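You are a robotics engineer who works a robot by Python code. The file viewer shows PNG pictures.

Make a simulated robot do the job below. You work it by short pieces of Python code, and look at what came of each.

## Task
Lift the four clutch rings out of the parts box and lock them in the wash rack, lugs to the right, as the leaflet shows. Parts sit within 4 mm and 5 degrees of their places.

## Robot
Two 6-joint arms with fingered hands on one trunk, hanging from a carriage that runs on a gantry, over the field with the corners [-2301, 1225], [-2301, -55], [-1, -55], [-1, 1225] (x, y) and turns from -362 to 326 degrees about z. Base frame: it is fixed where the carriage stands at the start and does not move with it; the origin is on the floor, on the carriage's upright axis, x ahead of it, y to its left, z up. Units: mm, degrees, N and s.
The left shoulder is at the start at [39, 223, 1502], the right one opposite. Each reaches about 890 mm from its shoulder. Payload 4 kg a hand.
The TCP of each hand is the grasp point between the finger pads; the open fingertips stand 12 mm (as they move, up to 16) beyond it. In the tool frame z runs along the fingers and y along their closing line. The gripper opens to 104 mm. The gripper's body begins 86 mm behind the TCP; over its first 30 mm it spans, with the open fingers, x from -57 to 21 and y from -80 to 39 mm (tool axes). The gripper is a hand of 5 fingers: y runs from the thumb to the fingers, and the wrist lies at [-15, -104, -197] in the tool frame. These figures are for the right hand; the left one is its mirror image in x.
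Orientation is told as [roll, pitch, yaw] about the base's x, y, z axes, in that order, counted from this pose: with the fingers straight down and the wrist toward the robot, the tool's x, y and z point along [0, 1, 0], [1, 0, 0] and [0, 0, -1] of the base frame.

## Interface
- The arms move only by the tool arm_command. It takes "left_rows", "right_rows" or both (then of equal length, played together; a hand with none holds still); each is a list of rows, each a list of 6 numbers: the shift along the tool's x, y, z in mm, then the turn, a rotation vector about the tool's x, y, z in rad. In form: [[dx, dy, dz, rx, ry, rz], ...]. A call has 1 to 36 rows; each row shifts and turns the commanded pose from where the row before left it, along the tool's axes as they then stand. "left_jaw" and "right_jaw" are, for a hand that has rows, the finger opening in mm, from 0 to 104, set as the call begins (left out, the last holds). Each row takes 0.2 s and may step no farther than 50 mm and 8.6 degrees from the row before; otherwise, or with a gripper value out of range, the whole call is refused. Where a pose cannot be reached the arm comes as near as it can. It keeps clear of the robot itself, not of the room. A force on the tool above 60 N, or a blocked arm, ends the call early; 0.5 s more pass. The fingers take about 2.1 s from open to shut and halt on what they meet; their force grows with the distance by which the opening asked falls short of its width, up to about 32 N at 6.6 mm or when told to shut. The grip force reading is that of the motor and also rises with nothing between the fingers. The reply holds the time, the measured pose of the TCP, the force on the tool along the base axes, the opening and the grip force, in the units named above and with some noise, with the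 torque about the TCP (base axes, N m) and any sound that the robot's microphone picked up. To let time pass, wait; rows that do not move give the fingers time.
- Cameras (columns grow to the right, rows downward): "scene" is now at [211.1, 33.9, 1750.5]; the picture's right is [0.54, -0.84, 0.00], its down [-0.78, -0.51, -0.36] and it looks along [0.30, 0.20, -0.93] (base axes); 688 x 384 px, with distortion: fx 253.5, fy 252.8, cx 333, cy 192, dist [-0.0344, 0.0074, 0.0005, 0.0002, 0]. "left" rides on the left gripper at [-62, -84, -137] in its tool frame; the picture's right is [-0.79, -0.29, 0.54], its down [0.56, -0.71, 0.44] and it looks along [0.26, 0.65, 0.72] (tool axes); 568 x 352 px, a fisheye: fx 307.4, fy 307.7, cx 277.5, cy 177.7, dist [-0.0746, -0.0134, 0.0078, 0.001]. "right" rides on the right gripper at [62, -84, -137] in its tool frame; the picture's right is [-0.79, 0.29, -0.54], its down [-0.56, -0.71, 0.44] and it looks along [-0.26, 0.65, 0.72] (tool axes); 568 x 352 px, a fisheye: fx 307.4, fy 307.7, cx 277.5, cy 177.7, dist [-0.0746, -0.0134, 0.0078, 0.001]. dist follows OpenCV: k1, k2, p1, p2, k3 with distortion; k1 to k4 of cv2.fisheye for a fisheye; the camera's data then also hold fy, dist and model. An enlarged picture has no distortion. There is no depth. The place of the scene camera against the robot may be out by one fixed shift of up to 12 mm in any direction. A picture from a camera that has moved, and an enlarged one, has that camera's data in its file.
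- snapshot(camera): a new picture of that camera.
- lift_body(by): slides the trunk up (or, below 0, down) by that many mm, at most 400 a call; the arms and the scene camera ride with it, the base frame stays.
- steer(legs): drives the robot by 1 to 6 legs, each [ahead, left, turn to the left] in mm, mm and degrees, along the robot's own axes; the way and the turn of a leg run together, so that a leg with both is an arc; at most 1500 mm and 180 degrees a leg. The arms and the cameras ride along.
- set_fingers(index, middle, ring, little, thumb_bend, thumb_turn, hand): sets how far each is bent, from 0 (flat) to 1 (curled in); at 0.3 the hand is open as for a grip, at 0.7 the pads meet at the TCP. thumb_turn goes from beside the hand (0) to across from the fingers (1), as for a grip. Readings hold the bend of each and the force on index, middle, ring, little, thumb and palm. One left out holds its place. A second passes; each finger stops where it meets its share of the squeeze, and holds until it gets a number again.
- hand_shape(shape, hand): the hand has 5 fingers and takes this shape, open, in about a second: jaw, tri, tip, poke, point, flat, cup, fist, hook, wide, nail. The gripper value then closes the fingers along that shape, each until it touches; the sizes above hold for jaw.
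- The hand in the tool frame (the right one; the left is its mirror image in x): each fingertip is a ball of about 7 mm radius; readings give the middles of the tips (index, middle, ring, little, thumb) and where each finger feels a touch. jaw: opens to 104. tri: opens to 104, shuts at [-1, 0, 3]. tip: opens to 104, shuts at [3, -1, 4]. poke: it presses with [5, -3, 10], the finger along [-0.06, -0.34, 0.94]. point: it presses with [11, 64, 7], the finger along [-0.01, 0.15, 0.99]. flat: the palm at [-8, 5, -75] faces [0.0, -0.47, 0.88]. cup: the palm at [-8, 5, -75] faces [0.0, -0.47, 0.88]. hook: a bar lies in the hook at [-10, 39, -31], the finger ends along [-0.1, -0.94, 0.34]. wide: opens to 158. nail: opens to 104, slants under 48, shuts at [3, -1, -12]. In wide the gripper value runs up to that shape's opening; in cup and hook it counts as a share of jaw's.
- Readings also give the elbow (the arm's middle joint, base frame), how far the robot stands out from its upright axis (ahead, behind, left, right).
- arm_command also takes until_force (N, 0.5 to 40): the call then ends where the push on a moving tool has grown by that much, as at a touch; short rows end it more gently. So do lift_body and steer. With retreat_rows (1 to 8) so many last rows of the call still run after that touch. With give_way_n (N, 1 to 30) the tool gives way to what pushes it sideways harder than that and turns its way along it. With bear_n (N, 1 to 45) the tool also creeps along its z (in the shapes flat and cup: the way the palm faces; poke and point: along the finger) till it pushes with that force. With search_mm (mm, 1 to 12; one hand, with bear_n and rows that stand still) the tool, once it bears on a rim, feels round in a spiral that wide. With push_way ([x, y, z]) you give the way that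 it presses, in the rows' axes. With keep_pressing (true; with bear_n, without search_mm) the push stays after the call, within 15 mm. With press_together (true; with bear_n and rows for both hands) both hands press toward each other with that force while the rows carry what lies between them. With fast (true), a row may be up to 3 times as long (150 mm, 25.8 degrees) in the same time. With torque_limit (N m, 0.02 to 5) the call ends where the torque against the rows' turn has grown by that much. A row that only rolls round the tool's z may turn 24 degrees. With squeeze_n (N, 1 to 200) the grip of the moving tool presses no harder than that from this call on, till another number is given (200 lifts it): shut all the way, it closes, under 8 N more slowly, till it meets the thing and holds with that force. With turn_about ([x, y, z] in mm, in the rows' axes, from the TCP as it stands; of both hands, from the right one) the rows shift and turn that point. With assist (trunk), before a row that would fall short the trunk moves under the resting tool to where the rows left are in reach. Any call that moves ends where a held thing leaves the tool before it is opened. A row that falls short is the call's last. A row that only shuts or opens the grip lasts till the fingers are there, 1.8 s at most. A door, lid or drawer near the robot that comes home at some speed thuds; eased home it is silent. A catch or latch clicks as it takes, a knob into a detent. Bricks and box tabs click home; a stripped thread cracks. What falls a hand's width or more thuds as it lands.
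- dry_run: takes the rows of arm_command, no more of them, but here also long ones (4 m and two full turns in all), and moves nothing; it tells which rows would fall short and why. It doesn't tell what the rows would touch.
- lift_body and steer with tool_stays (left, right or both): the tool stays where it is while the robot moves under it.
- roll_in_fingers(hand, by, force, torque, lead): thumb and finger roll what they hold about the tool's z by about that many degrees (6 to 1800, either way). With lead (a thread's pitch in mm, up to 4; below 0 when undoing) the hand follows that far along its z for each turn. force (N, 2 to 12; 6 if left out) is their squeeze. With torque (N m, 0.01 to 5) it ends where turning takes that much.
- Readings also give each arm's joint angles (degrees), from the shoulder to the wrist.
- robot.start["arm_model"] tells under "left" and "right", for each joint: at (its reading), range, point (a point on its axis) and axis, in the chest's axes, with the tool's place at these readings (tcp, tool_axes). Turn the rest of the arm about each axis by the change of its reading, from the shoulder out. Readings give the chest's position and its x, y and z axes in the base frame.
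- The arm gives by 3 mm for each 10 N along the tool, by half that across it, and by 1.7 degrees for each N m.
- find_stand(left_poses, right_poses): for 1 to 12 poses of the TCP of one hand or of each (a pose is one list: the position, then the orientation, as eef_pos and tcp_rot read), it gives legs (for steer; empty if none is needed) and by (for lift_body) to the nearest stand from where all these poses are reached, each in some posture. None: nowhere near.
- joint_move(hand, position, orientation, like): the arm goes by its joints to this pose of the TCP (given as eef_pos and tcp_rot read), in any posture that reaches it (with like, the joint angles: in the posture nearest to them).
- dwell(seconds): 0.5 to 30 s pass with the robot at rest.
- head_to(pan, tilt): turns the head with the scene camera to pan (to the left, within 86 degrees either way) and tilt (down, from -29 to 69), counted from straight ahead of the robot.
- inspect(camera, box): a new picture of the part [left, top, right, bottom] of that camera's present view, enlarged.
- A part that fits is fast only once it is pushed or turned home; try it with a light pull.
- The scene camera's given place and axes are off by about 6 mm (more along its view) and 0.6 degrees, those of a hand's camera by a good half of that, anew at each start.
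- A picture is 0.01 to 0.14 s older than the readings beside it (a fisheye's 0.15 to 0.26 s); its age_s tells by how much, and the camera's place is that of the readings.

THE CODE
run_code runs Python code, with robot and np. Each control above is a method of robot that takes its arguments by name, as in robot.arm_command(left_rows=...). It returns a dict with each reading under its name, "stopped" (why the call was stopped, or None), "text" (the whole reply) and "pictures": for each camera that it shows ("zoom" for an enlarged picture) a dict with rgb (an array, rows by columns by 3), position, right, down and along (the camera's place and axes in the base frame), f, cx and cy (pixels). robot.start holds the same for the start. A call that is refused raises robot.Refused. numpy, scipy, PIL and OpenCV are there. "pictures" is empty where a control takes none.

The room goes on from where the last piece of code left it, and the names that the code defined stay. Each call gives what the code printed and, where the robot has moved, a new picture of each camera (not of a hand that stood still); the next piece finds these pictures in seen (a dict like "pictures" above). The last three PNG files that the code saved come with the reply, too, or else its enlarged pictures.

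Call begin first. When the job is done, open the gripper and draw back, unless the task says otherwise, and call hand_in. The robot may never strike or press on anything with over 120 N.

Request:
begin()

```text
The code runs in /workdir/runs/start0.
clock: 0.0
left_eef_pos: [426.3, 347.6, 1096.1]
left_tcp_rot: [0.0, 0.0, 0.0]
left_contact_force: [0.2, -0.3, -0.5]
left_moment: [-0.02, -0.01, 0.03]
left_finger_gap: 103.9
left_grip_force: 0.0
left_shape: jaw
left_bend: [0.3, 0.3, 0.3, 0.3, 0.3, 0.98]
left_finger forces: [0.0, 0.0, 0.0, 0.0, 0.0, 0.0]
left_fingertips: [[-11.2, 58.6, 3.3], [9.8, 59.0, 3.5], [30.4, 58.9, 0.3], [55.3, 55.1, -18.1], [-0.1, -58.6, 2.4]]
left_joint angles: [-8.6, 24.1, 0.0, 125.1, 17.0, -77.5, 13.9]
left_elbow: [23.4, 363.6, 1187.7]
right_eef_pos: [593.0, -424.3, 1117.7]
right_tcp_rot: [-0.1, 0.0, 0.0]
right_contact_force: [-0.4, -0.7, -0.4]
right_moment: [0.01, 0.04, -0.01]
right_finger_gap: 103.6
right_grip_force: 0.1
right_shape: jaw
right_bend: [0.3, 0.3, 0.3, 0.3, 0.3, 0.98]
right_finger forces: [0.0, 0.0, 0.1, 0.0, 0.1, 0.0]
right_fingertips: [[10.6, 58.4, 2.7], [-9.3, 58.8, 3.4], [-30.8, 58.1, -0.2], [-55.8, 54.4, -17.8], [0.3, -58.3, 2.7]]
right_joint angles: [23.4, 23.7, 0.0, 88.5, 23.9, -75.0, -0.7]
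right_elbow: [193.3, -360.9, 1226.3]
trunk travel left (down, up): [-675.0, 125.0]
robot x, y, heading: [0.1, 0.7, 0.1]
stands out: [669.0, 94.0, 433.0, 487.0]
chest position: [-0.2, -0.5, 1501.4]
chest axes: [[1.0, 0.0, 0.0], [0.0, 1.0, 0.0], [0.0, 0.0, 1.0]]
head pan, tilt: [33.0, 68.8]
at 0 s; pictures: scene, right, left
```

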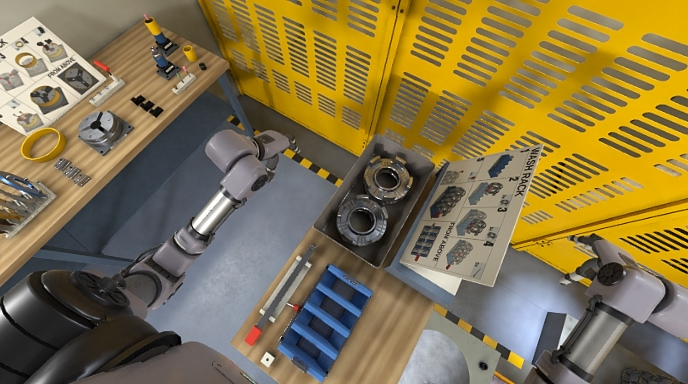

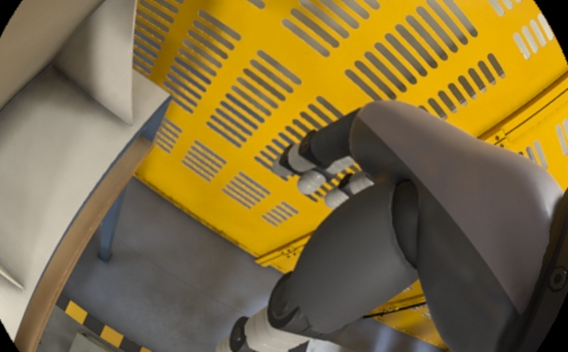

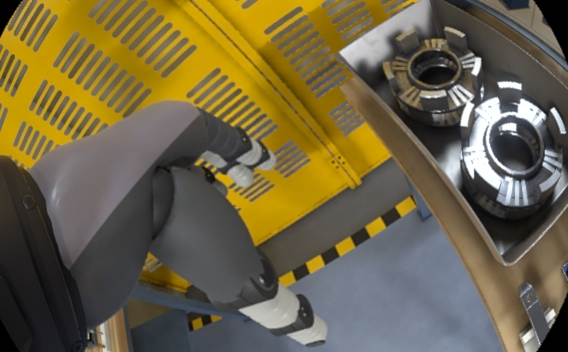

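```python
from PIL import Image
import cv2
def sv(p,name):
    Image.fromarray(p['rgb']).save(name)
r=robot.inspect(camera='scene',box=[395,135,555,295]); 
print(r['text']); 
z=r['pictures']['zoom']; print({k:v for k,v in z.items() if k!='rgb'}, z['rgb'].shape); sv(z,'a.png')
r=robot.inspect(camera='scene',box=[230,230,400,384]); sv(r['pictures']['zoom'],'b.png')
r=robot.inspect(camera='scene',box=[305,130,445,270]); sv(r['pictures']['zoom'],'c.png')
print(robot.start.keys())
print(robot.start['arm_model'])
```

```text
2.32 times; it has an f, cx and cy of its own
{'position': array([ 211.1,   33.9, 1750.5]), 'right': array([ 0.5439, -0.8391,  0.    ]), 'down': array([-0.7821, -0.507 , -0.3624]), 'along': array([ 0.3041,  0.1971, -0.932 ]), 'f': 588.9, 'cx': 7.1, 'cy': 136.1, 'age_s': 0.083} (382, 688, 3)
dict_keys(['stopped', 'text', 'clock', 'left_eef_pos', 'left_tcp_rot', 'left_contact_force', 'left_moment', 'left_finger_gap', 'left_grip_force', 'left_shape', 'left_bend', 'left_finger forces', 'left_fingertips', 'left_joint angles', 'left_elbow', 'right_eef_pos', 'right_tcp_rot', 'right_contact_force', 'right_moment', 'right_finger_gap', 'right_grip_force', 'right_shape', 'right_bend', 'right_finger forces', 'right_fingertips', 'right_joint angles', 'right_elbow', 'trunk travel left (down, up)', 'robot x, y, heading', 'stands out', 'chest position', 'chest axes', 'head pan, tilt', 'pictures', 'arm_model'])
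{'left': {'at': [-8.58, 24.11, 0.0, 125.14, 17.03, -77.5, 13.93], 'range': [[-66.0, 170.0], [-23.0, 147.0], [0.0, 0.0], [2.0, 144.0], [-164.0, 164.0], [-115.0, 115.0], [-172.0, 172.0]], 'point': [[40.0, 152.4, 0.0], [40.0, 223.0, 0.0], [25.9, 265.2, -93.2], [23.1, 363.6, -315.1], [124.6, 350.4, -300.7], [322.9, 361.8, -208.2], [356.0, 361.8, -252.1]], 'axis': [[0.0, -1.0, 0.0], [0.9888, 0.0, -0.1492], [0.0, 0.0, 0.0], [-0.0609, -0.9128, -0.4039], [-0.887, 0.2351, -0.3975], [-0.1923, -0.9706, -0.145], [-0.6018, 0.0, 0.7986]], 'slides': [False, False, False, False, False, False, False], 'tcp': [427.4, 346.8, -405.4], 'tool_axes': [[0.0, 1.0, 0.0], [1.0, 0.0, 0.0], [0.0, 0.0, -1.0]]}, 'right': {'at': [23.4, 23.73, 0.0, 88.47, 23.86, -75.0, -0.65], 'range': [[-66.0, 170.0], [-23.0, 147.0], [0.0, 0.0], [2.0, 144.0], [-164.0, 164.0], [-115.0, 115.0], [-172.0, 172.0]], 'point': [[40.0, -152.3, 0.0], [40.0, -223.0, 0.0], [77.5, -264.5, -86.7], [192.9, -361.5, -277.1], [294.8, -374.7, -265.8], [489.0, -439.5, -187.6], [522.1, -439.5, -231.5]], 'axis': [[0.0, -1.0, 0.0], [-0.9178, 0.0, -0.3971], [0.0, 0.0, 0.0], [-0.1598, -0.9155, 0.3693], [0.9272, -0.0108, 0.3745], [-0.009, -0.9999, -0.0063], [0.6018, -0.0004, -0.7987]], 'slides': [False, False, False, False, False, False, False], 'tcp': [593.4, -424.6, -384.8], 'tool_axes': [[-0.0001, 1.0, -0.0005], [1.0, 0.0001, -0.0001], [-0.0001, -0.0005, -1.0]]}}
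at 0 s; pictures: a.png, b.png, c.png
```

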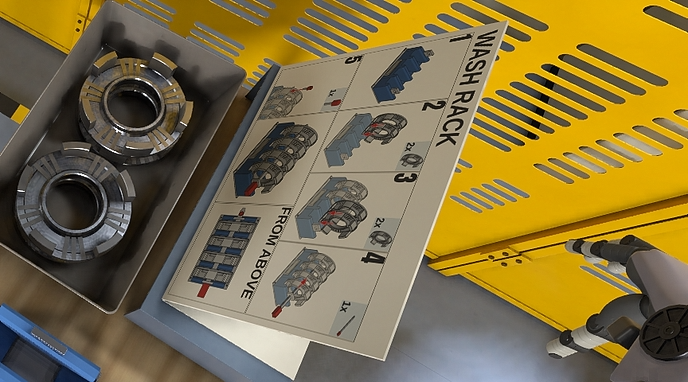

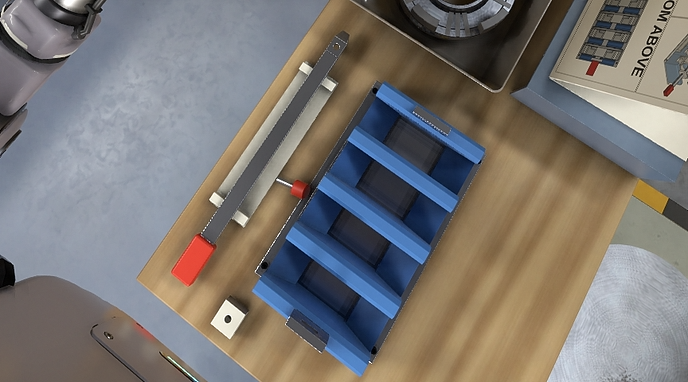

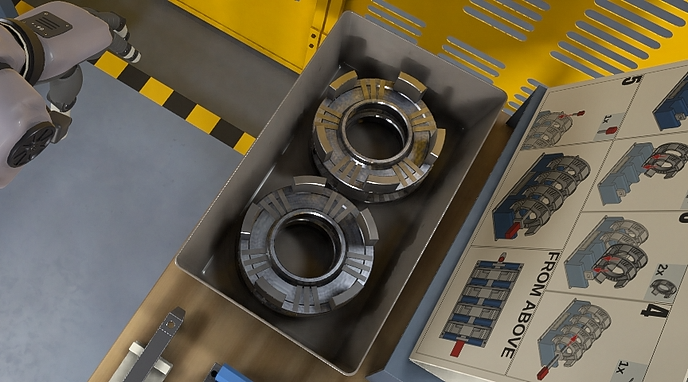

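```python
def zoom(cam,box,name=None,rot=0):
    r=robot.inspect(camera=cam,box=box); z=r['pictures']['zoom']
    if name:
        im=Image.fromarray(z['rgb'])
        if rot: im=im.rotate(rot,expand=True,resample=Image.BICUBIC)
        im.save(name)
    return z
zs=[zoom('scene',[440,140,550,205]),zoom('scene',[420,180,530,245]),zoom('scene',[398,225,508,290])]
for z,n in zip(zs,'abc'):
    im=Image.fromarray(z['rgb']); print(im.size)
    im=im.resize((im.width*3//2,im.height*3//2),Image.LANCZOS).rotate(105,expand=True,resample=Image.BICUBIC); im.save(n+'.png')
```

```text
(688, 382)
(688, 382)
(688, 382)
at 0 s; pictures: a.png, b.png, c.png
```

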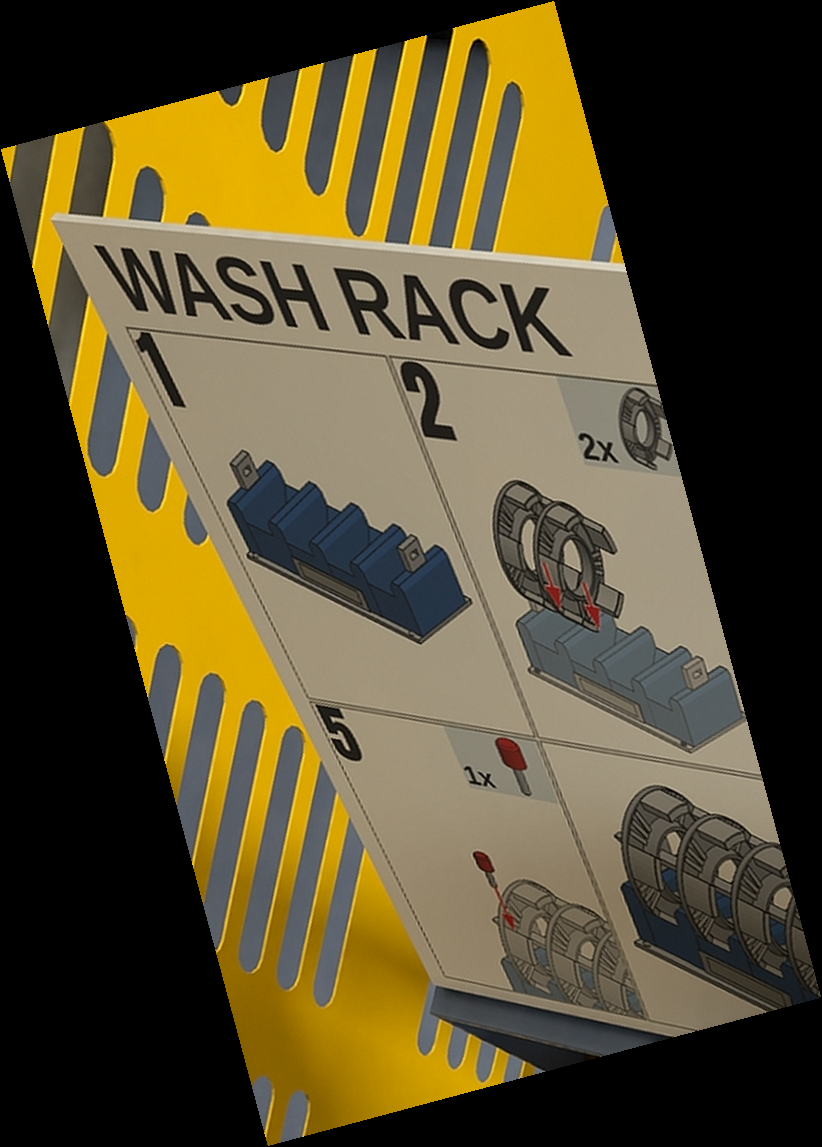

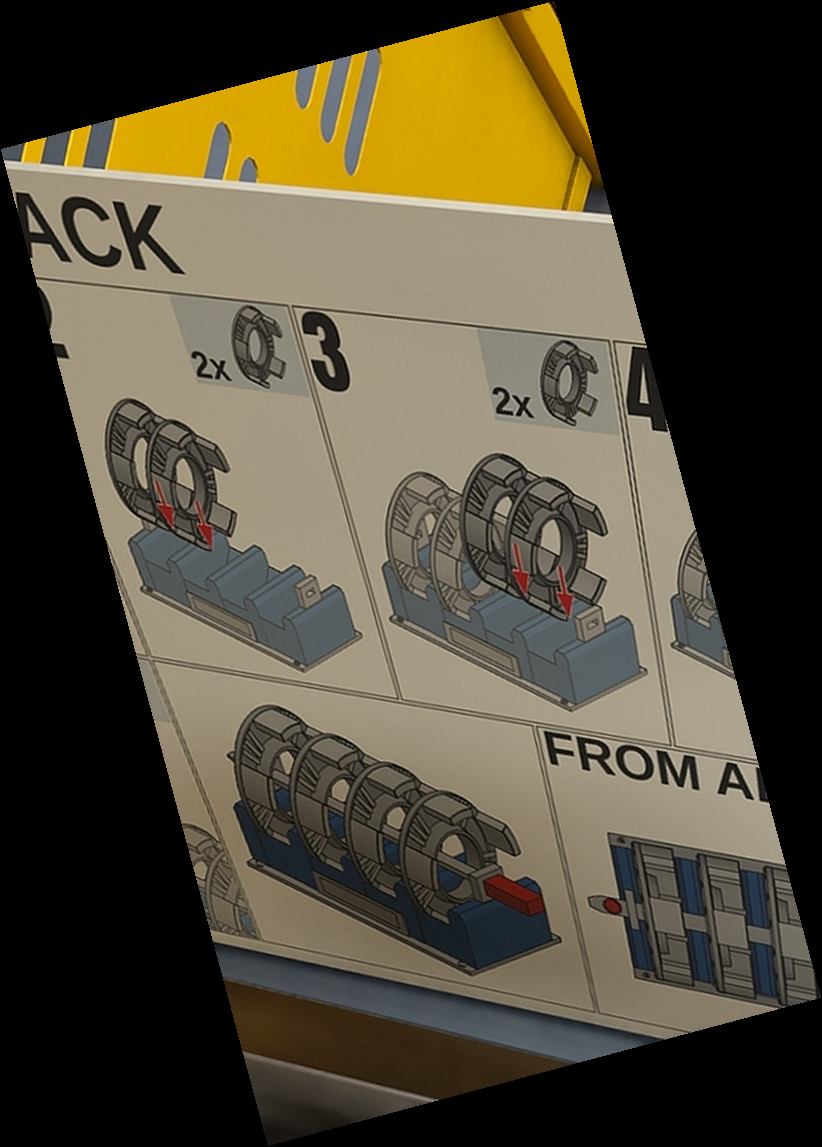

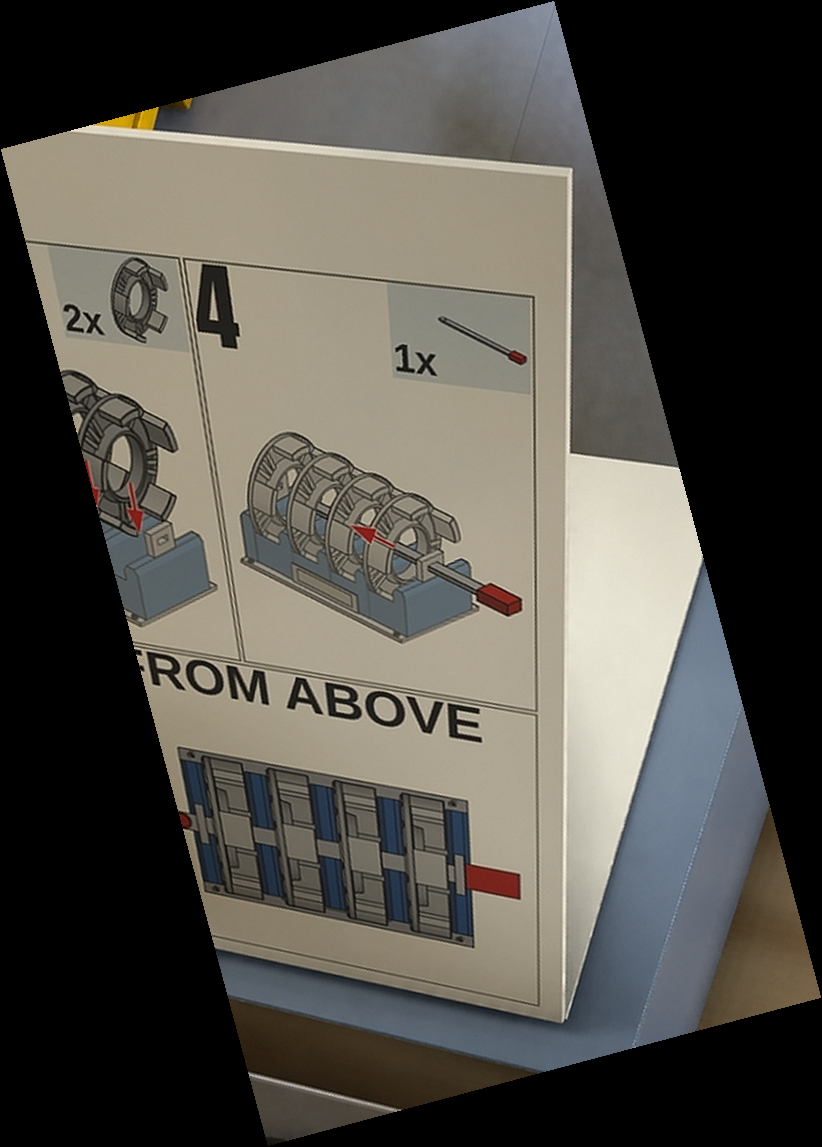

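```python
import copy, pickle
PICS=[]
def snap(cam):
    p=robot.snapshot(camera=cam)['pictures'][cam]; return p
P0=snap('scene'); PL0=snap('left')
print({k:v for k,v in P0.items() if k!='rgb'})
print({k:v for k,v in PL0.items() if k!='rgb'})
ims=[]
for pan,tilt in [(0,69),(-60,60),(80,45),(0,20)]:
    r=robot.head_to(pan=pan,tilt=tilt)
    p=snap('scene'); PICS.append(p); ims.append(p['rgb']); print(p['position'],p['along'])
Image.fromarray(np.vstack([np.hstack(ims[:2]),np.hstack(ims[2:])])).save('a.png')
r=robot.head_to(pan=0,tilt=69)
print(r['text'])
```

```text
{'position': array([ 211.1,   33.9, 1750.5]), 'right': array([ 0.5439, -0.8391,  0.    ]), 'down': array([-0.7821, -0.507 , -0.3624]), 'along': array([ 0.3041,  0.1971, -0.932 ]), 'f': 253.5, 'cx': 333.0, 'cy': 192.0, 'fy': 252.8, 'dist': array([-0.0344,  0.0074,  0.0005,  0.0002,  0.    ]), 'model': 'radial', 'age_s': 0.083}
{'position': array([ 342.9,  285.2, 1232. ]), 'right': array([-0.288 , -0.7898, -0.5415]), 'down': array([-0.706 ,  0.5572, -0.4372]), 'along': array([ 0.647 ,  0.2565, -0.7181]), 'f': 307.4, 'cx': 277.5, 'cy': 177.7, 'fy': 307.7, 'dist': array([-0.0746, -0.0134,  0.0078,  0.001 ]), 'model': 'fisheye', 'age_s': 0.243}
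[ 2.2110e+02 -1.0000e-01  1.7505e+03] [ 3.624e-01 -6.000e-04 -9.320e-01]
[ 196.5  -65.4 1761. ] [ 0.2496 -0.4327 -0.8663]
[ 175.2   92.4 1783.3] [ 0.1238  0.6954 -0.7078]
[2.6860e+02 2.0000e-01 1.8285e+03] [ 0.9393  0.0021 -0.343 ]
clock: 9.2
left_eef_pos: [426.3, 347.6, 1096.1]
left_tcp_rot: [0.0, 0.0, 0.0]
left_contact_force: [0.0, 0.5, 0.5]
left_moment: [-0.01, -0.01, -0.02]
left_finger_gap: 103.9
left_grip_force: 0.0
left_shape: jaw
left_bend: [0.3, 0.3, 0.3, 0.3, 0.3, 0.98]
left_finger forces: [0.1, 0.1, 0.1, 0.0, 0.0, 0.1]
left_fingertips: [[-11.2, 58.6, 3.3], [9.8, 59.0, 3.5], [30.4, 58.9, 0.3], [55.3, 55.1, -18.1], [-0.1, -58.6, 2.4]]
left_joint angles: [-8.6, 24.1, 0.0, 125.1, 17.0, -77.5, 13.9]
left_elbow: [23.4, 363.6, 1187.7]
right_eef_pos: [593.0, -424.3, 1117.7]
right_tcp_rot: [-0.1, 0.0, 0.0]
right_contact_force: [0.8, 0.0, 0.6]
right_moment: [0.0, 0.0, 0.0]
right_finger_gap: 103.6
right_grip_force: 0.1
right_shape: jaw
right_bend: [0.3, 0.3, 0.3, 0.3, 0.3, 0.98]
right_finger forces: [0.0, 0.0, 0.0, 0.0, 0.0, 0.1]
right_fingertips: [[10.6, 58.4, 2.7], [-9.3, 58.8, 3.4], [-30.8, 58.1, -0.2], [-55.8, 54.4, -17.8], [0.3, -58.3, 2.7]]
right_joint angles: [23.4, 23.7, 0.0, 88.5, 23.9, -75.0, -0.7]
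right_elbow: [193.3, -360.9, 1226.3]
trunk travel left (down, up): [-675.0, 125.0]
robot x, y, heading: [0.1, 0.7, 0.1]
stands out: [669.0, 94.0, 433.0, 487.0]
chest position: [-0.2, -0.5, 1501.4]
chest axes: [[1.0, 0.0, 0.0], [0.0, 1.0, 0.0], [0.0, 0.0, 1.0]]
head pan, tilt: [0.0, 68.8]
at 9 s; pictures: scene, a.png
```

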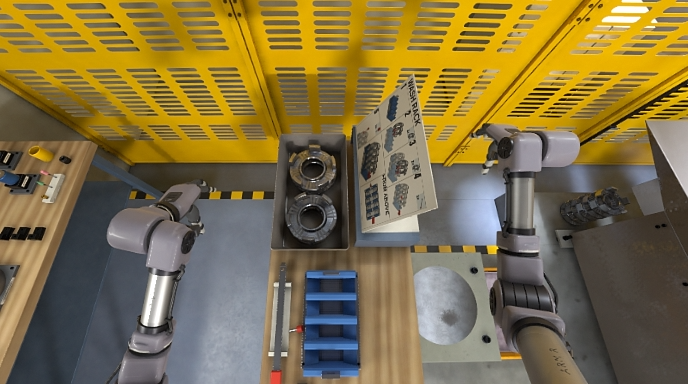

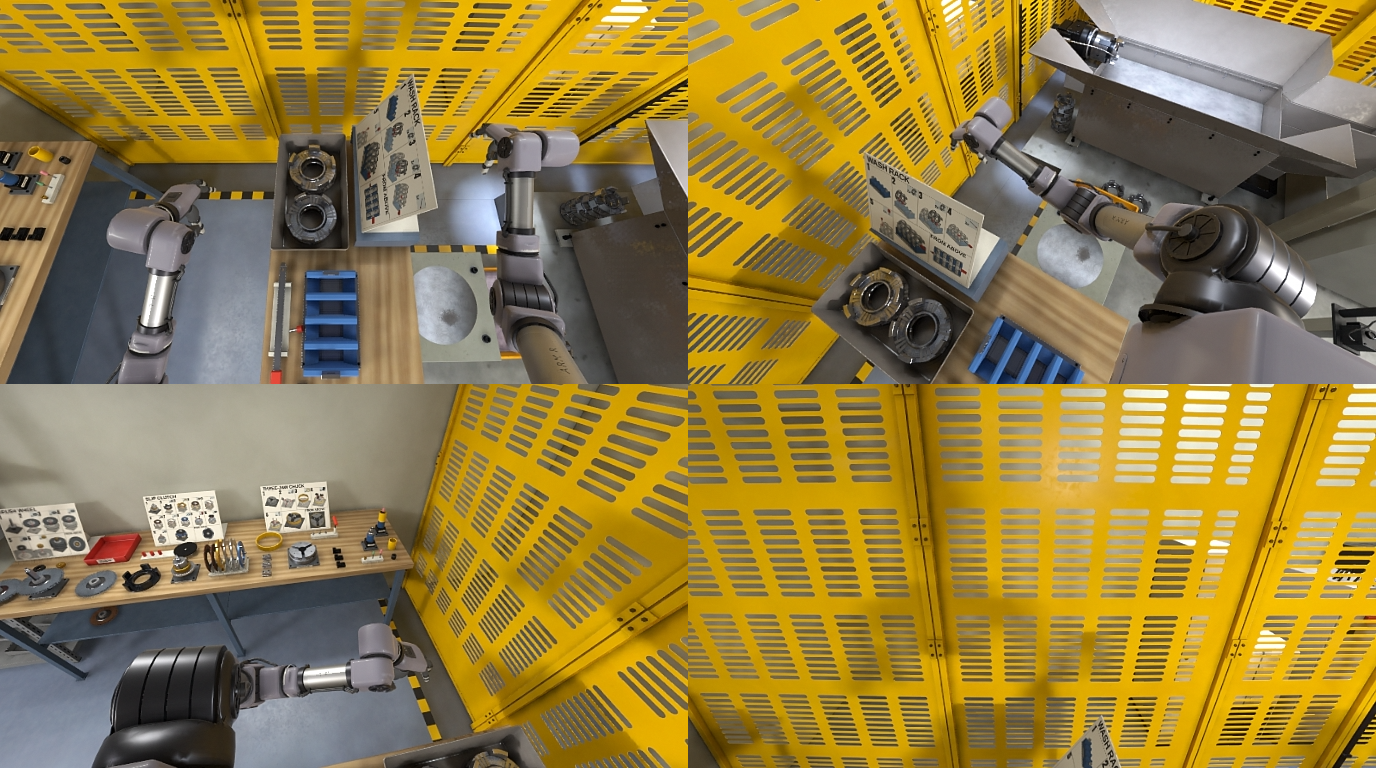

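```python
lib = r'''
import numpy as np, cv2
from PIL import Image, ImageDraw
from scipy.spatial.transform import Rotation as Rot
from scipy.optimize import least_squares
def camR(p):
    R=np.array([p['right'],p['down'],p['along']],float).T
    U,_,Vt=np.linalg.svd(R); return U@Vt
def Kmat(p): return np.array([[p['f'],0,p['cx']],[0,p.get('fy',p['f']),p['cy']],[0,0,1.]])
def rayc(p,uv):
    uv=np.array(uv,float).reshape(-1,1,2); K=Kmat(p)
    if p.get('model')=='fisheye': n=cv2.fisheye.undistortPoints(uv,K,np.array(p['dist'],float))
    elif 'dist' in p and p['dist'] is not None: n=cv2.undistortPoints(uv,K,np.array(p['dist'],float))
    else: n=(uv-[p['cx'],p['cy']])/[K[0,0],K[1,1]]
    n=n.reshape(-1,2); d=np.c_[n,np.ones(len(n))]
    return d/np.linalg.norm(d,axis=1)[:,None]
def ray(p,uv):
    d=rayc(p,uv)@camR(p).T
    return d[0] if np.ndim(uv)==1 else d
def proj(p,X):
    X1=np.array(X,float).reshape(-1,3); c=(X1-p['position'])@camR(p); K=Kmat(p)
    if p.get('model')=='fisheye':
        r=np.hypot(c[:,0],c[:,1]); th=np.arctan2(r,c[:,2]); k=p['dist']
        td=th*(1+k[0]*th**2+k[1]*th**4+k[2]*th**6+k[3]*th**8)
        s=td/np.maximum(r,1e-9); uv=np.c_[K[0,0]*c[:,0]*s+K[0,2],K[1,1]*c[:,1]*s+K[1,2]]
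    elif 'dist' in p and p['dist'] is not None:
        uv=cv2.projectPoints(c.reshape(-1,1,3),np.zeros(3),np.zeros(3),K,np.array(p['dist'],float))[0].reshape(-1,2)
    else: uv=np.c_[K[0,0]*c[:,0]/c[:,2]+K[0,2],K[1,1]*c[:,1]/c[:,2]+K[1,2]]
    return uv[0] if np.ndim(X)==1 else uv
def onz(p,uv,z,ax=2):
    d=ray(p,uv); o=np.array(p['position'],float)
    if d.ndim==1: return o+d*(z-o[ax])/d[ax]
    return o+d*((z-o[ax])/d[:,ax])[:,None]
def tri(*obs):
    A=np.zeros((3,3)); b=np.zeros(3)
    for p,uv in obs:
        d=ray(p,uv); M=np.eye(3)-np.outer(d,d); A+=M; b+=M@p['position']
    X=np.linalg.solve(A,b)
    return X,[round(float(np.linalg.norm(proj(p,X)-uv)),1) for p,uv in obs]
def ortho(p,z,x0,x1,y0,y1,s=2.0,grid=None):
    # top view: picture up = +x, picture right = -y
    xs=x1-(np.arange(int((x1-x0)*s))+.5)/s; ys=y1-(np.arange(int((y1-y0)*s))+.5)/s
    Xg,Yg=np.meshgrid(xs,ys,indexing='ij')
    uv=proj(p,np.c_[Xg.ravel(),Yg.ravel(),np.full(Xg.size,z)]).reshape(*Xg.shape,2).astype(np.float32)
    im=cv2.remap(p['rgb'],uv[...,0],uv[...,1],cv2.INTER_CUBIC)
    im=Image.fromarray(im)
    if grid:
        d=ImageDraw.Draw(im,'RGBA')
        for x in np.arange(np.ceil(x0/grid)*grid,x1,grid):
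            d.line([(0,(x1-x)*s),(im.width,(x1-x)*s)],fill=(0,255,0,70)); d.text((2,(x1-x)*s),str(int(x)),fill=(255,255,0))
        for y in np.arange(np.ceil(y0/grid)*grid,y1,grid):
            d.line([((y1-y)*s,0),((y1-y)*s,im.height)],fill=(0,255,0,70)); d.text(((y1-y)*s+2,2),str(int(y)),fill=(255,255,0))
    return im
def show(p,name=None,s=2,box=None,pts=None,lines=None,grid=None):
    im=Image.fromarray(p['rgb'])
    if box is None: box=[0,0,im.width,im.height]
    im=im.crop(box); im=im.resize((int(im.width*s),int(im.height*s)),Image.BICUBIC)
    d=ImageDraw.Draw(im,'RGBA')
    f=lambda uv:((uv[0]+.5-box[0])*s-.5,(uv[1]+.5-box[1])*s-.5)
    if grid:
        for u in range(int(np.ceil(box[0]/grid)*grid),box[2],grid):
            x=f((u,0))[0]; d.line([(x,0),(x,im.height)],fill=(0,255,0,50)); d.text((x+2,2),str(u),fill=(255,255,0))
        for v in range(int(np.ceil(box[1]/grid)*grid),box[3],grid):
            y=f((0,v))[1]; d.line([(0,y),(im.width,y)],fill=(0,255,0,50)); d.text((2,y+2),str(v),fill=(255,255,0))
    if pts is not None:
        for X in pts:
            x,y=f(proj(p,np.array(X,float))); d.ellipse([x-2,y-2,x+2,y+2],outline=(255,0,255))
    if lines is not None:
        for L in lines:
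            uv=proj(p,np.array(L,float)); d.line([f(a) for a in uv],fill=(0,255,0,220))
    if name: im.save(name)
    return im
def hcat(ims,name=None):
    W=sum(i.width for i in ims); H=max(i.height for i in ims); o=Image.new('RGB',(W,H)); x=0
    for i in ims: o.paste(i,(x,0)); x+=i.width
    if name: o.save(name)
    return o
def vcat(ims,name=None):
    W=max(i.width for i in ims); H=sum(i.height for i in ims); o=Image.new('RGB',(W,H)); y=0
    for i in ims: o.paste(i,(0,y)); y+=i.height
    if name: o.save(name)
    return o
np.set_printoptions(precision=2,suppress=True,linewidth=160)
'''
open('lib.py','w').write(lib); exec(lib)
A1=zoom('scene',[250,240,420,384]); A2=zoom('scene',[260,120,440,260])
robot.head_to(pan=-60,tilt=60)
B1=zoom('scene',[230,270,450,384]); B2=zoom('scene',[110,200,330,384])
robot.head_to(pan=0,tilt=69)
vcat([hcat([show(A1,s=1,grid=50),show(A2,s=1,grid=50)]),hcat([show(B1,s=1,grid=50),show(B2,s=1,grid=50)])],'a.png')
show(PL0,'b.png',s=2,grid=50)
```

```text
at 13 s; pictures: scene, a.png, b.png
```

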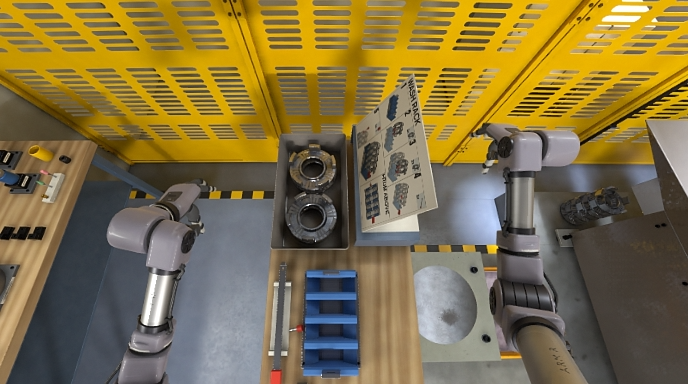

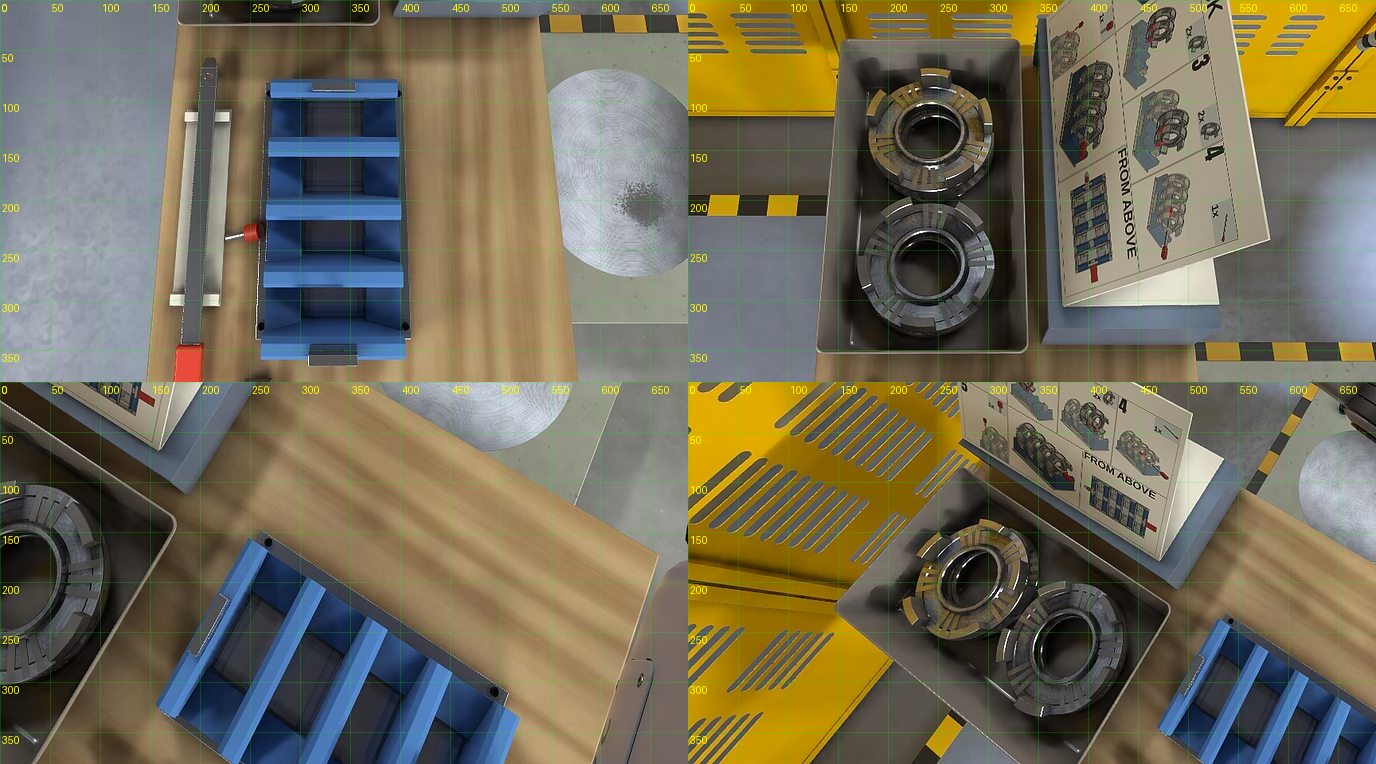

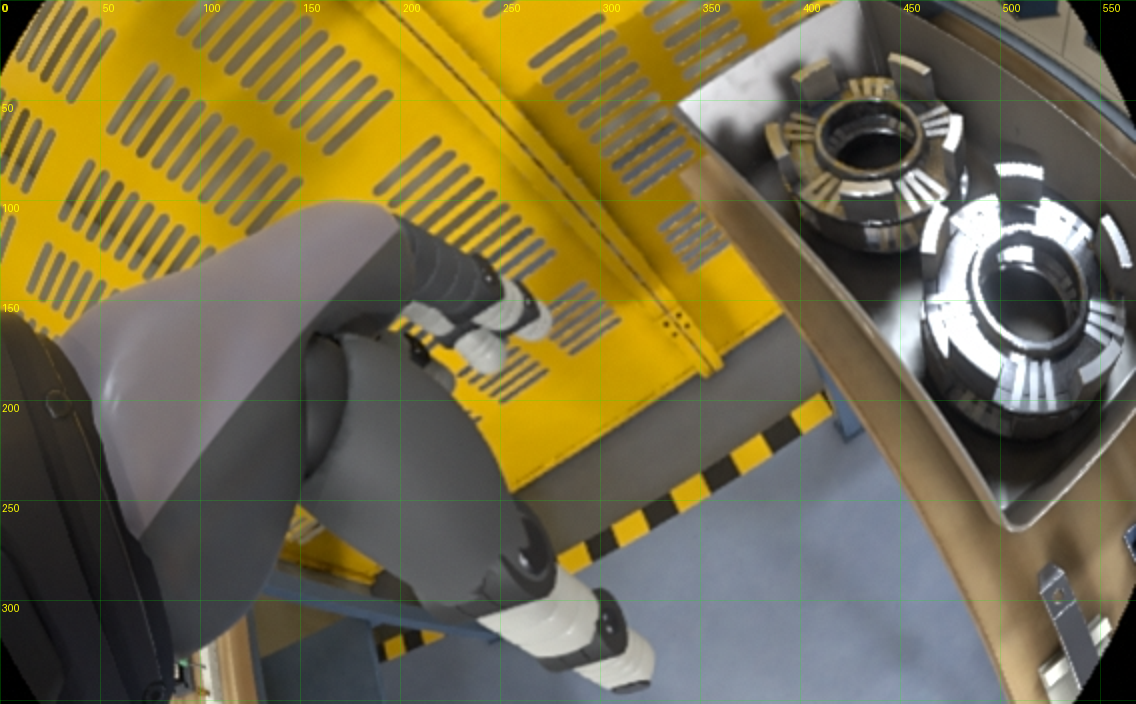

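```python
print('box near-left top', tri((A2,(130,350)),(PL0,(508,265))))
print('box far-left top', tri((A2,(156,40)),(PL0,(339,52)),(B2,(148,226))))
print('box near-right top', tri((A2,(338,350)),(B2,(482,226))))
print('bar tip hole', tri((A1,(209,75)),(PL0,(531,298))))
print('screw far right', tri((A1,(400,93)),(B1,(268,160))))
print('screw near right', tri((A1,(405,326)),(B1,(494,310))))
print('leaflet top near', tri((A2,(581,239)),(B2,(505,31))))
print('leaflet bottom near', tri((A2,(375,305)),(B2,(472,178))))
print('ring1 ctr', tri((A2,(241,268)),(B2,(377,266)),(PL0,(515,144))))
print('ring2 ctr', tri((A2,(243,132)),(B2,(288,194)),(PL0,(435,68))))
S0=snap('scene')
print('leaf far top',tri((S0,(414,74)),(PICS[1],(864-688,151))))
print('fence foot', onz(S0,(200,162),0), onz(S0,(470,163),0))
```

```text
box near-left top (array([352.64, 204.46, 900.09]), [2.3, 2.4])
box far-left top (array([790.8 , 202.71, 913.18]), [1.3, 0.2, 1.3])
box near-right top (array([348.44, -49.73, 933.3 ]), [3.3, 2.7])
bar tip hole (array([292.17, 176.27, 821.38]), [1.3, 1.2])
screw far right (array([269.22, -81.73, 849.84]), [2.9, 3.8])
screw near right (array([  5.25, -81.36, 823.23]), [3.9, 5.1])
leaflet top near (array([ 406.76, -249.92, 1179.37]), [3.9, 2.7])
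leaflet bottom near (array([406.56, -97.89, 911.51]), [2.9, 2.3])
ring1 ctr (array([473.96,  77.77, 853.62]), [5.6, 1.4, 3.6])
ring2 ctr (array([676.59,  77.24, 851.67]), [3.2, 3.1, 2.9])
leaf far top (array([ 803.49, -234.98, 1203.5 ]), [2.2, 2.1])
fence foot [1151.64 1043.06    0.  ] [ 1142.84 -1072.5      0.  ]
at 13 s; pictures: none, as the robot has not moved
```

```python
lib2 = r'''
R0=np.array([[0,1,0],[1,0,0],[0,0,-1.]]).T
def rpy2R(rpy): return Rot.from_euler('xyz',rpy,degrees=True).as_matrix()@R0
def R2rpy(R): return Rot.from_matrix(R@R0.T).as_euler('xyz',degrees=True)
def rv(axis,deg):
    a=np.array(axis,float); return Rot.from_rotvec(a/np.linalg.norm(a)*np.radians(deg)).as_matrix()
def Rx(d): return rv([1,0,0],d)
def Ry(d): return rv([0,1,0],d)
def Rz(d): return rv([0,0,1],d)
def unit(v): v=np.array(v,float); return v/np.linalg.norm(v)
def Ryz(y,z):
    z=unit(z); y=np.array(y,float); y=unit(y-z*(y@z)); return np.array([np.cross(y,z),y,z]).T
AM=robot.start['arm_model']
JI=[0,1,3,4,5,6]
def _rod(a,t):
    K=np.array([[0,-a[2],a[1]],[a[2],0,-a[0]],[-a[1],a[0],0]]); return np.eye(3)+np.sin(t)*K+(1-np.cos(t))*K@K
_M={h:dict(at=np.array(AM[h]['at']),pt=np.array(AM[h]['point']),ax=np.array([unit(a) if np.linalg.norm(a)>0 else a for a in AM[h]['axis']]),
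    tcp=np.array(AM[h]['tcp']),R=Rot.from_matrix(np.array(AM[h]['tool_axes']).T).as_matrix(),rng=np.array(AM[h]['range'])) for h in AM}
def fk(h,q,full=False):
    m=_M[h]; R=np.eye(3); t=np.zeros(3); pts=[]; axs=[]
    for i in range(7):
        pts.append(R@m['pt'][i]+t); axs.append(R@m['ax'][i])
        if i==2: continue
        Ri=_rod(m['ax'][i],np.radians(q[i]-m['at'][i])); ti=m['pt'][i]-Ri@m['pt'][i]
        t=R@ti+t; R=R@Ri
    p=R@m['tcp']+t; Rt=R@m['R']
    return (p,Rt,np.array(pts),np.array(axs)) if full else (p,Rt)
def ik1(h,p,R,q0,it=60):
    m=_M[h]; q=np.array(q0,float).copy(); lo=m['rng'][:,0]; hi=m['rng'][:,1]
    for k in range(it):
        pp,RR,pts,axs=fk(h,q,True)
        e=np.r_[p-pp,200*Rot.from_matrix(R@RR.T).as_rotvec()]
        if np.linalg.norm(e)<0.05: break
        J=np.array([np.r_[np.cross(axs[i],pp-pts[i]),200*axs[i]] for i in JI]).T
        dq=J.T@np.linalg.solve(J@J.T+25*np.eye(6),e)
        dq=np.degrees(dq); s=np.abs(dq).max()
        if s>20: dq*=20/s
        q[JI]+=dq; q=np.clip(q,lo,hi)
    return q,np.linalg.norm(e)
def chest_of(st):
    x,y,hd,z=st; return np.array([x,y,z]),Rz(hd)
def ikw(h,p,R,st,q0=None,multi=True):
    c,C=chest_of(st); pc=C.T@(np.array(p,float)-c); Rc=C.T@R
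    seeds=[] if q0 is None else [q0]
    if multi or q0 is None:
        for a,b,cc in [(0,-60,0),(0,60,0),(90,60,-90),(-90,60,90),(90,-60,-90),(-90,-60,90),(0,60,150),(0,60,-150),(90,60,90),(-90,60,-90),(90,-60,90),(-90,-60,-90)]:
            seeds.append([20,25,0,80,a,b,cc])
    out=[]
    for s in seeds:
        q,e=ik1(h,pc,Rc,s)
        if e<1 and not any(np.abs(q-o).max()<2 for o in out): out.append(q)
    return out
def margin(h,q):
    r=_M[h]['rng'][JI]; qq=np.array(q)[JI]; return np.minimum(qq-r[:,0],r[:,1]-qq).min()
def linksw(h,q,st):
    c,C=chest_of(st); p,R,pts,axs=fk(h,q,True); return pts@C.T+c
LAST={'r':robot.start}
def upd(r):
    if 'left_eef_pos' in r: LAST['r']=r
    return r
def pose(h,r=None):
    r=r or LAST['r']; return np.array(r[h+'_eef_pos'],float),rpy2R(r[h+'_tcp_rot'])
def qnow(h): return np.array(LAST['r'][h+'_joint angles'],float)
def stand():
    r=LAST['r']; c=r['chest position']; a=r['chest axes'][0]; return (c[0],c[1],np.degrees(np.arctan2(a[1],a[0])),c[2])
def brief(h,r=None):
    r=r or LAST['r']; A=lambda k:np.array(r[h+'_'+k])
    print(h,'t=%.0f'%r['clock'],'stop:',r.get('stopped'),'pos',A('eef_pos'),'rot',A('tcp_rot'),'F',A('contact_force'),'M',A('moment'),'gap',r[h+'_finger_gap'],'grip',r[h+'_grip_force'],'ff',A('finger forces'),'q',A('joint angles'))
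    for l in r['text'].split('\n'):
        if ':' not in l or not (l.startswith(('left_','right_','clock','trunk travel','robot x','stands out','chest','head pan'))): print('   >',l)
def mkrows(p0,Ra,p1,Rb,step=30,dstep=6,n=None,about=None):
    w=Rot.from_matrix(Ra.T@Rb).as_rotvec(); a=np.zeros(3) if about is None else np.array(about,float)
    c0=p0+Ra@a; c1=p1+Rb@a
    if n is None: n=max(1,int(np.ceil((np.linalg.norm(c1-c0)+np.linalg.norm(np.cross(w,a)))/step)),int(np.ceil(np.degrees(np.linalg.norm(w))/dstep)))
    rows=[]; p=p0; R=Ra
    for i in range(1,n+1):
        Rn=Ra@Rot.from_rotvec(w*i/n).as_matrix(); pn=c0+(c1-c0)*i/n-Rn@a
        rows.append([float(v) for v in np.r_[R.T@(pn-p),w/n]]); p=pn; R=Rn
    return rows
Z6=[0.,0,0,0,0,0]
def cmd(h,rows,jaw=None,**kw):
    a={h+'_rows':rows}
    if jaw is not None: a[h+'_jaw']=float(jaw)
    return upd(robot.arm_command(**a,**kw))
def goto(h,p=None,R=None,jaw=None,step=30,dstep=6,about=None,hold=0,quiet=False,**kw):
    p0,Ra=pose(h); p=p0 if p is None else np.array(p,float); R=Ra if R is None else R
    rows=mkrows(p0,Ra,p,R,step,dstep,about=about)+[Z6]*hold
    for i in range(0,len(rows),36):
        r=cmd(h,rows[i:i+36],jaw,**kw)
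        if r['stopped']: break
    if not quiet: brief(h)
    return r
def rel(h,d,**kw):
    # shift in base axes, relative to the commanded pose
    p0,Ra=pose(h); return goto(h,p0+np.array(d,float),Ra,**kw)
def checkpath(h,poses,st=None,q=None,verbose=True):
    st=st or stand(); q=qnow(h) if q is None else q; c,C=chest_of(st)
    p0,Ra=fk(h,q); p0=C@p0+c; Ra=C@Ra; mm=999
    for p,R in poses:
        p=np.array(p,float); w=Rot.from_matrix(Ra.T@R).as_rotvec()
        n=max(1,int(np.linalg.norm(p-p0)/30),int(np.degrees(np.linalg.norm(w))/6))
        for i in range(1,n+1):
            qn,e=ik1(h,C.T@(p0+(p-p0)*i/n-c),C.T@Ra@Rot.from_rotvec(w*i/n).as_matrix(),q)
            if e>1 or np.abs(qn-q).max()>35:
                if verbose: print('FAIL to',p,'at',i,n,'e',round(e,1),qn)
                return None
            q=qn; mm=min(mm,margin(h,q))
        if verbose:
            L=linksw(h,q,st); print('ok',p,'q',q.round(0),'minmargin',round(mm),'elbow',L[3].round(0),'wrist',L[5].round(0))
        p0,Ra=p,R
    return q,mm
def zoom(cam,box,name=None):
    z=robot.inspect(camera=cam,box=[int(round(b)) for b in box])['pictures']['zoom']
    if name: Image.fromarray(z['rgb']).save(name)
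    return z
def snap(cam): return robot.snapshot(camera=cam)['pictures'][cam]
def zoomat(cam,X,w,name=None,p=None):
    p=p or snap(cam); u,v=proj(p,np.array(X,float)); H,W=p['rgb'].shape[:2]; hh=w*H/W
    l=min(max(u-w/2,0),W-w); t=min(max(v-hh/2,0),H-hh)
    return zoom(cam,[l,t,l+w,t+hh],name)
def dwell(s=0.5): return upd(robot.dwell(seconds=s))
'''
open('lib2.py','w').write(lib2); exec(lib2)
r=dwell(0.5)
for h in ['left','right']:
    p,R=fk(h,qnow(h)); print(p+np.array(r['chest position']),R2rpy(R),pose(h)[0]); print(linksw(h,qnow(h),stand()))
brief('left')
print(checkpath('right',[([300,-424,1200],R0),([300,-330,1300],R0)]))
import time
```

```text
[ 427.01  346.49 1095.62] [0.04 0.05 0.01] [ 426.3  347.6 1096.1]
[[  39.8   151.9  1501.4 ]
 [  39.8   222.5  1501.4 ]
 [  25.67  264.68 1408.2 ]
 [  22.79  363.05 1186.28]
 [ 124.3   349.88 1200.58]
 [ 322.68  361.35 1292.92]
 [ 355.74  361.38 1248.99]]
[ 593.31 -424.61 1116.66] [ 0.   -0.02  0.08] [ 593.  -424.3 1117.7]
[[  39.8  -152.8  1501.4 ]
 [  39.8  -223.5  1501.4 ]
 [  77.31 -264.95 1414.68]
 [ 192.73 -361.84 1224.23]
 [ 294.63 -375.   1235.58]
 [ 488.83 -439.75 1313.8 ]
 [ 521.95 -439.68 1269.92]]
left t=13 stop: None pos [ 426.3  347.6 1096.1] rot [0. 0. 0.] F [-0.6  0.8 -0.3] M [0.04 0.02 0.01] gap 103.9 grip 0.0 ff [0.1 0.1 0.  0.  0.1 0.1] q [ -8.6  24.1   0.  125.1  17.  -77.5  13.9]
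FAIL to [ 300. -424. 1200.] at 6 10 e 28.2 [-38.39  92.74   0.   128.13  29.5  -36.33  67.57]
None
at 13 s; pictures: scene
```

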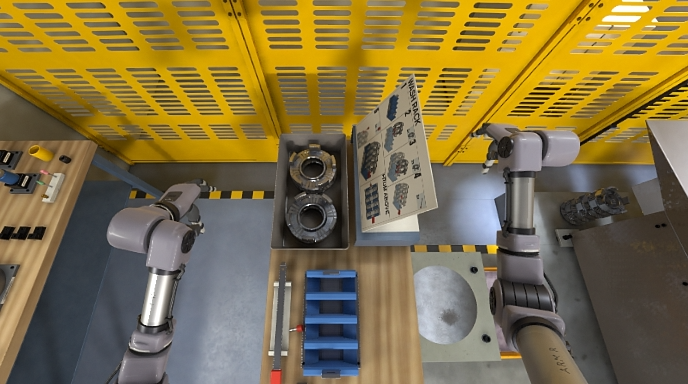

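```python
r=upd(robot.lift_body(by=110)); print(stand())
ims=[]
for pan,tilt in [(-86,69),(86,69),(-86,30),(86,30)]:
    upd(robot.head_to(pan=pan,tilt=tilt))
    p=snap('scene'); PICS.append(p); ims.append(p['rgb'])
Image.fromarray(np.vstack([np.hstack(ims[:2]),np.hstack(ims[2:])])).save('a.png')
r=upd(robot.head_to(pan=0,tilt=69)); brief('left'); brief('right')
```

```text
(-1.5, 0.1, np.float64(0.0), 1610.9)
left t=28 stop: None pos [ 425.   347.5 1206.7] rot [0. 0. 0.] F [-0.9  0.5 -0.2] M [ 0.   -0.02 -0.01] gap 103.9 grip 0.0 ff [0.  0.1 0.1 0.  0.1 0.1] q [ -8.6  24.2   0.  125.2  17.1 -77.6  14. ]
right t=28 stop: None pos [ 592.  -425.2 1227.7] rot [-0.1  0.   0. ] F [-0.4  0.3  0.6] M [-0.01 -0.02  0.02] gap 103.6 grip 0.0 ff [0.  0.  0.1 0.  0.  0.1] q [ 23.4  23.7   0.   88.5  23.8 -75.1  -0.6]
at 28 s; pictures: scene, right, left, a.png
```

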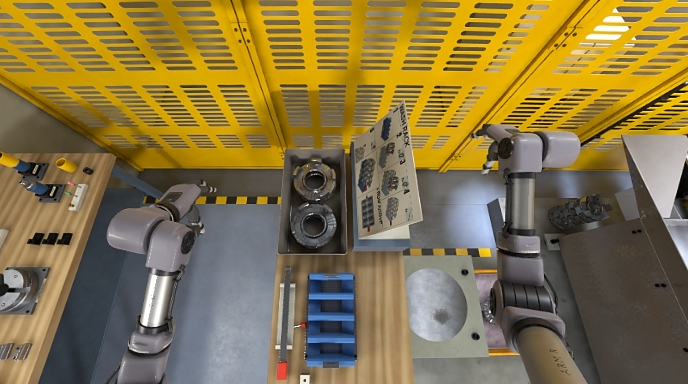

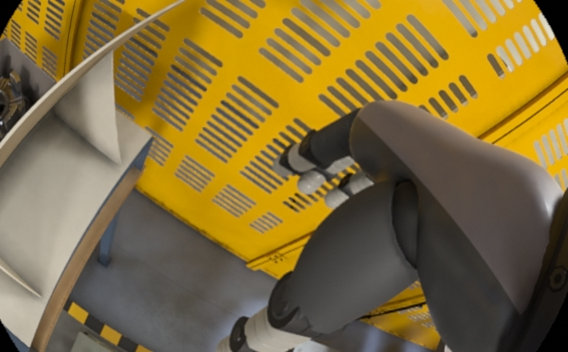

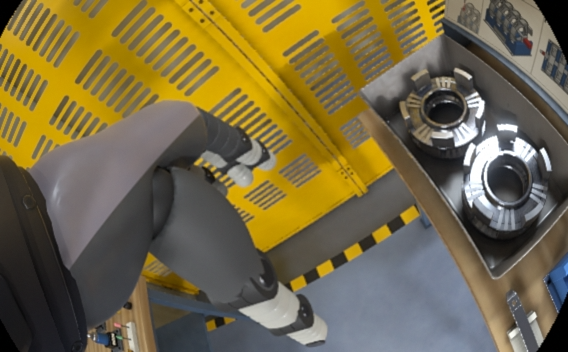

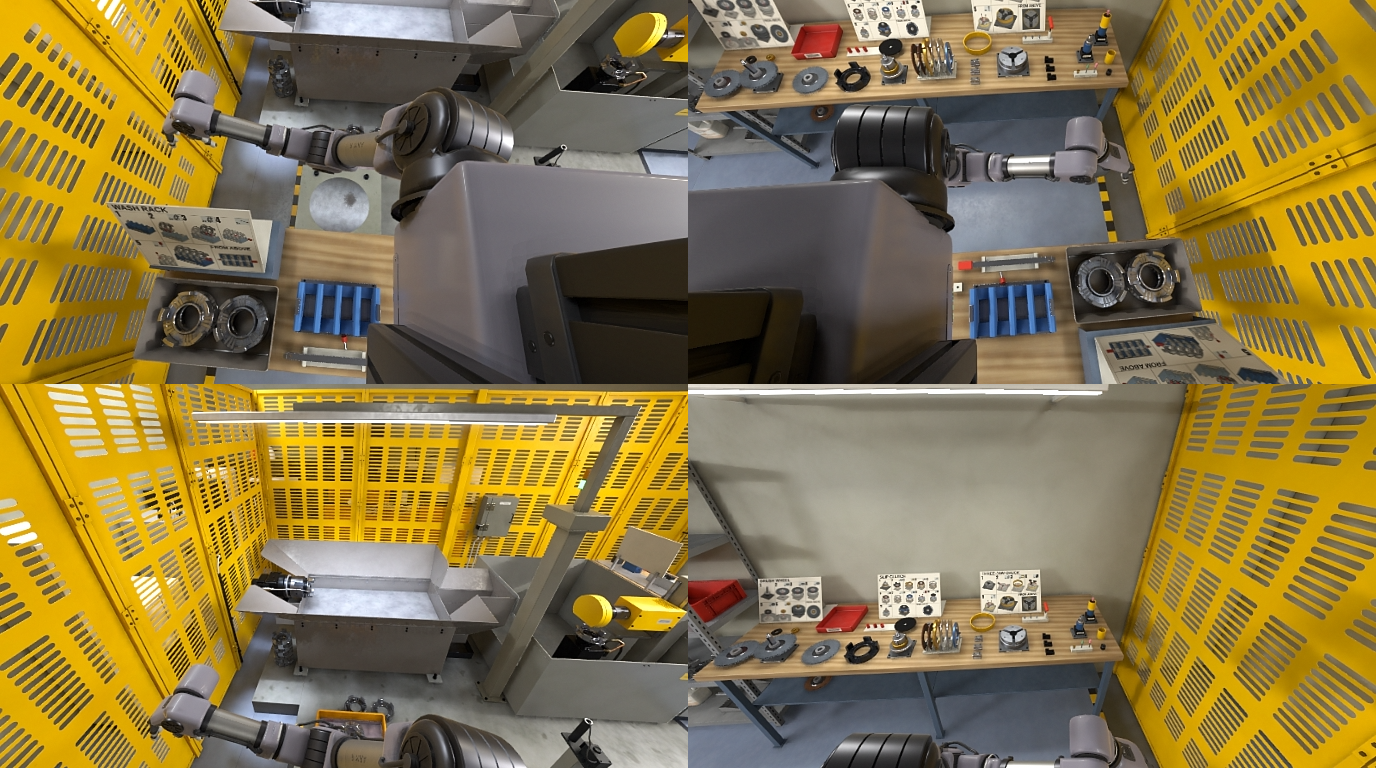

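```python
V={}
V['a_rack']=zoom('scene',[250,255,400,384]); V['a_box']=zoom('scene',[265,140,395,260]); V['a']=snap('scene')
r=upd(robot.steer(legs=[[-350,0,0]])); print(r['stopped'],stand(),r['robot x, y, heading'])
V['b']=snap('scene')
V['b_rack']=zoomat('scene',[100,40,850],220,'a.png')
upd(robot.head_to(pan=-80,tilt=55)); Image.fromarray(snap('scene')['rgb']).save('b.png'); upd(robot.head_to(pan=0,tilt=69))
```

```text
None (-350.4, -0.4, np.float64(0.0), 1612.0) [-348.4, -0.2, 0.1]
at 34 s; pictures: scene, right, left, a.png, b.png
```

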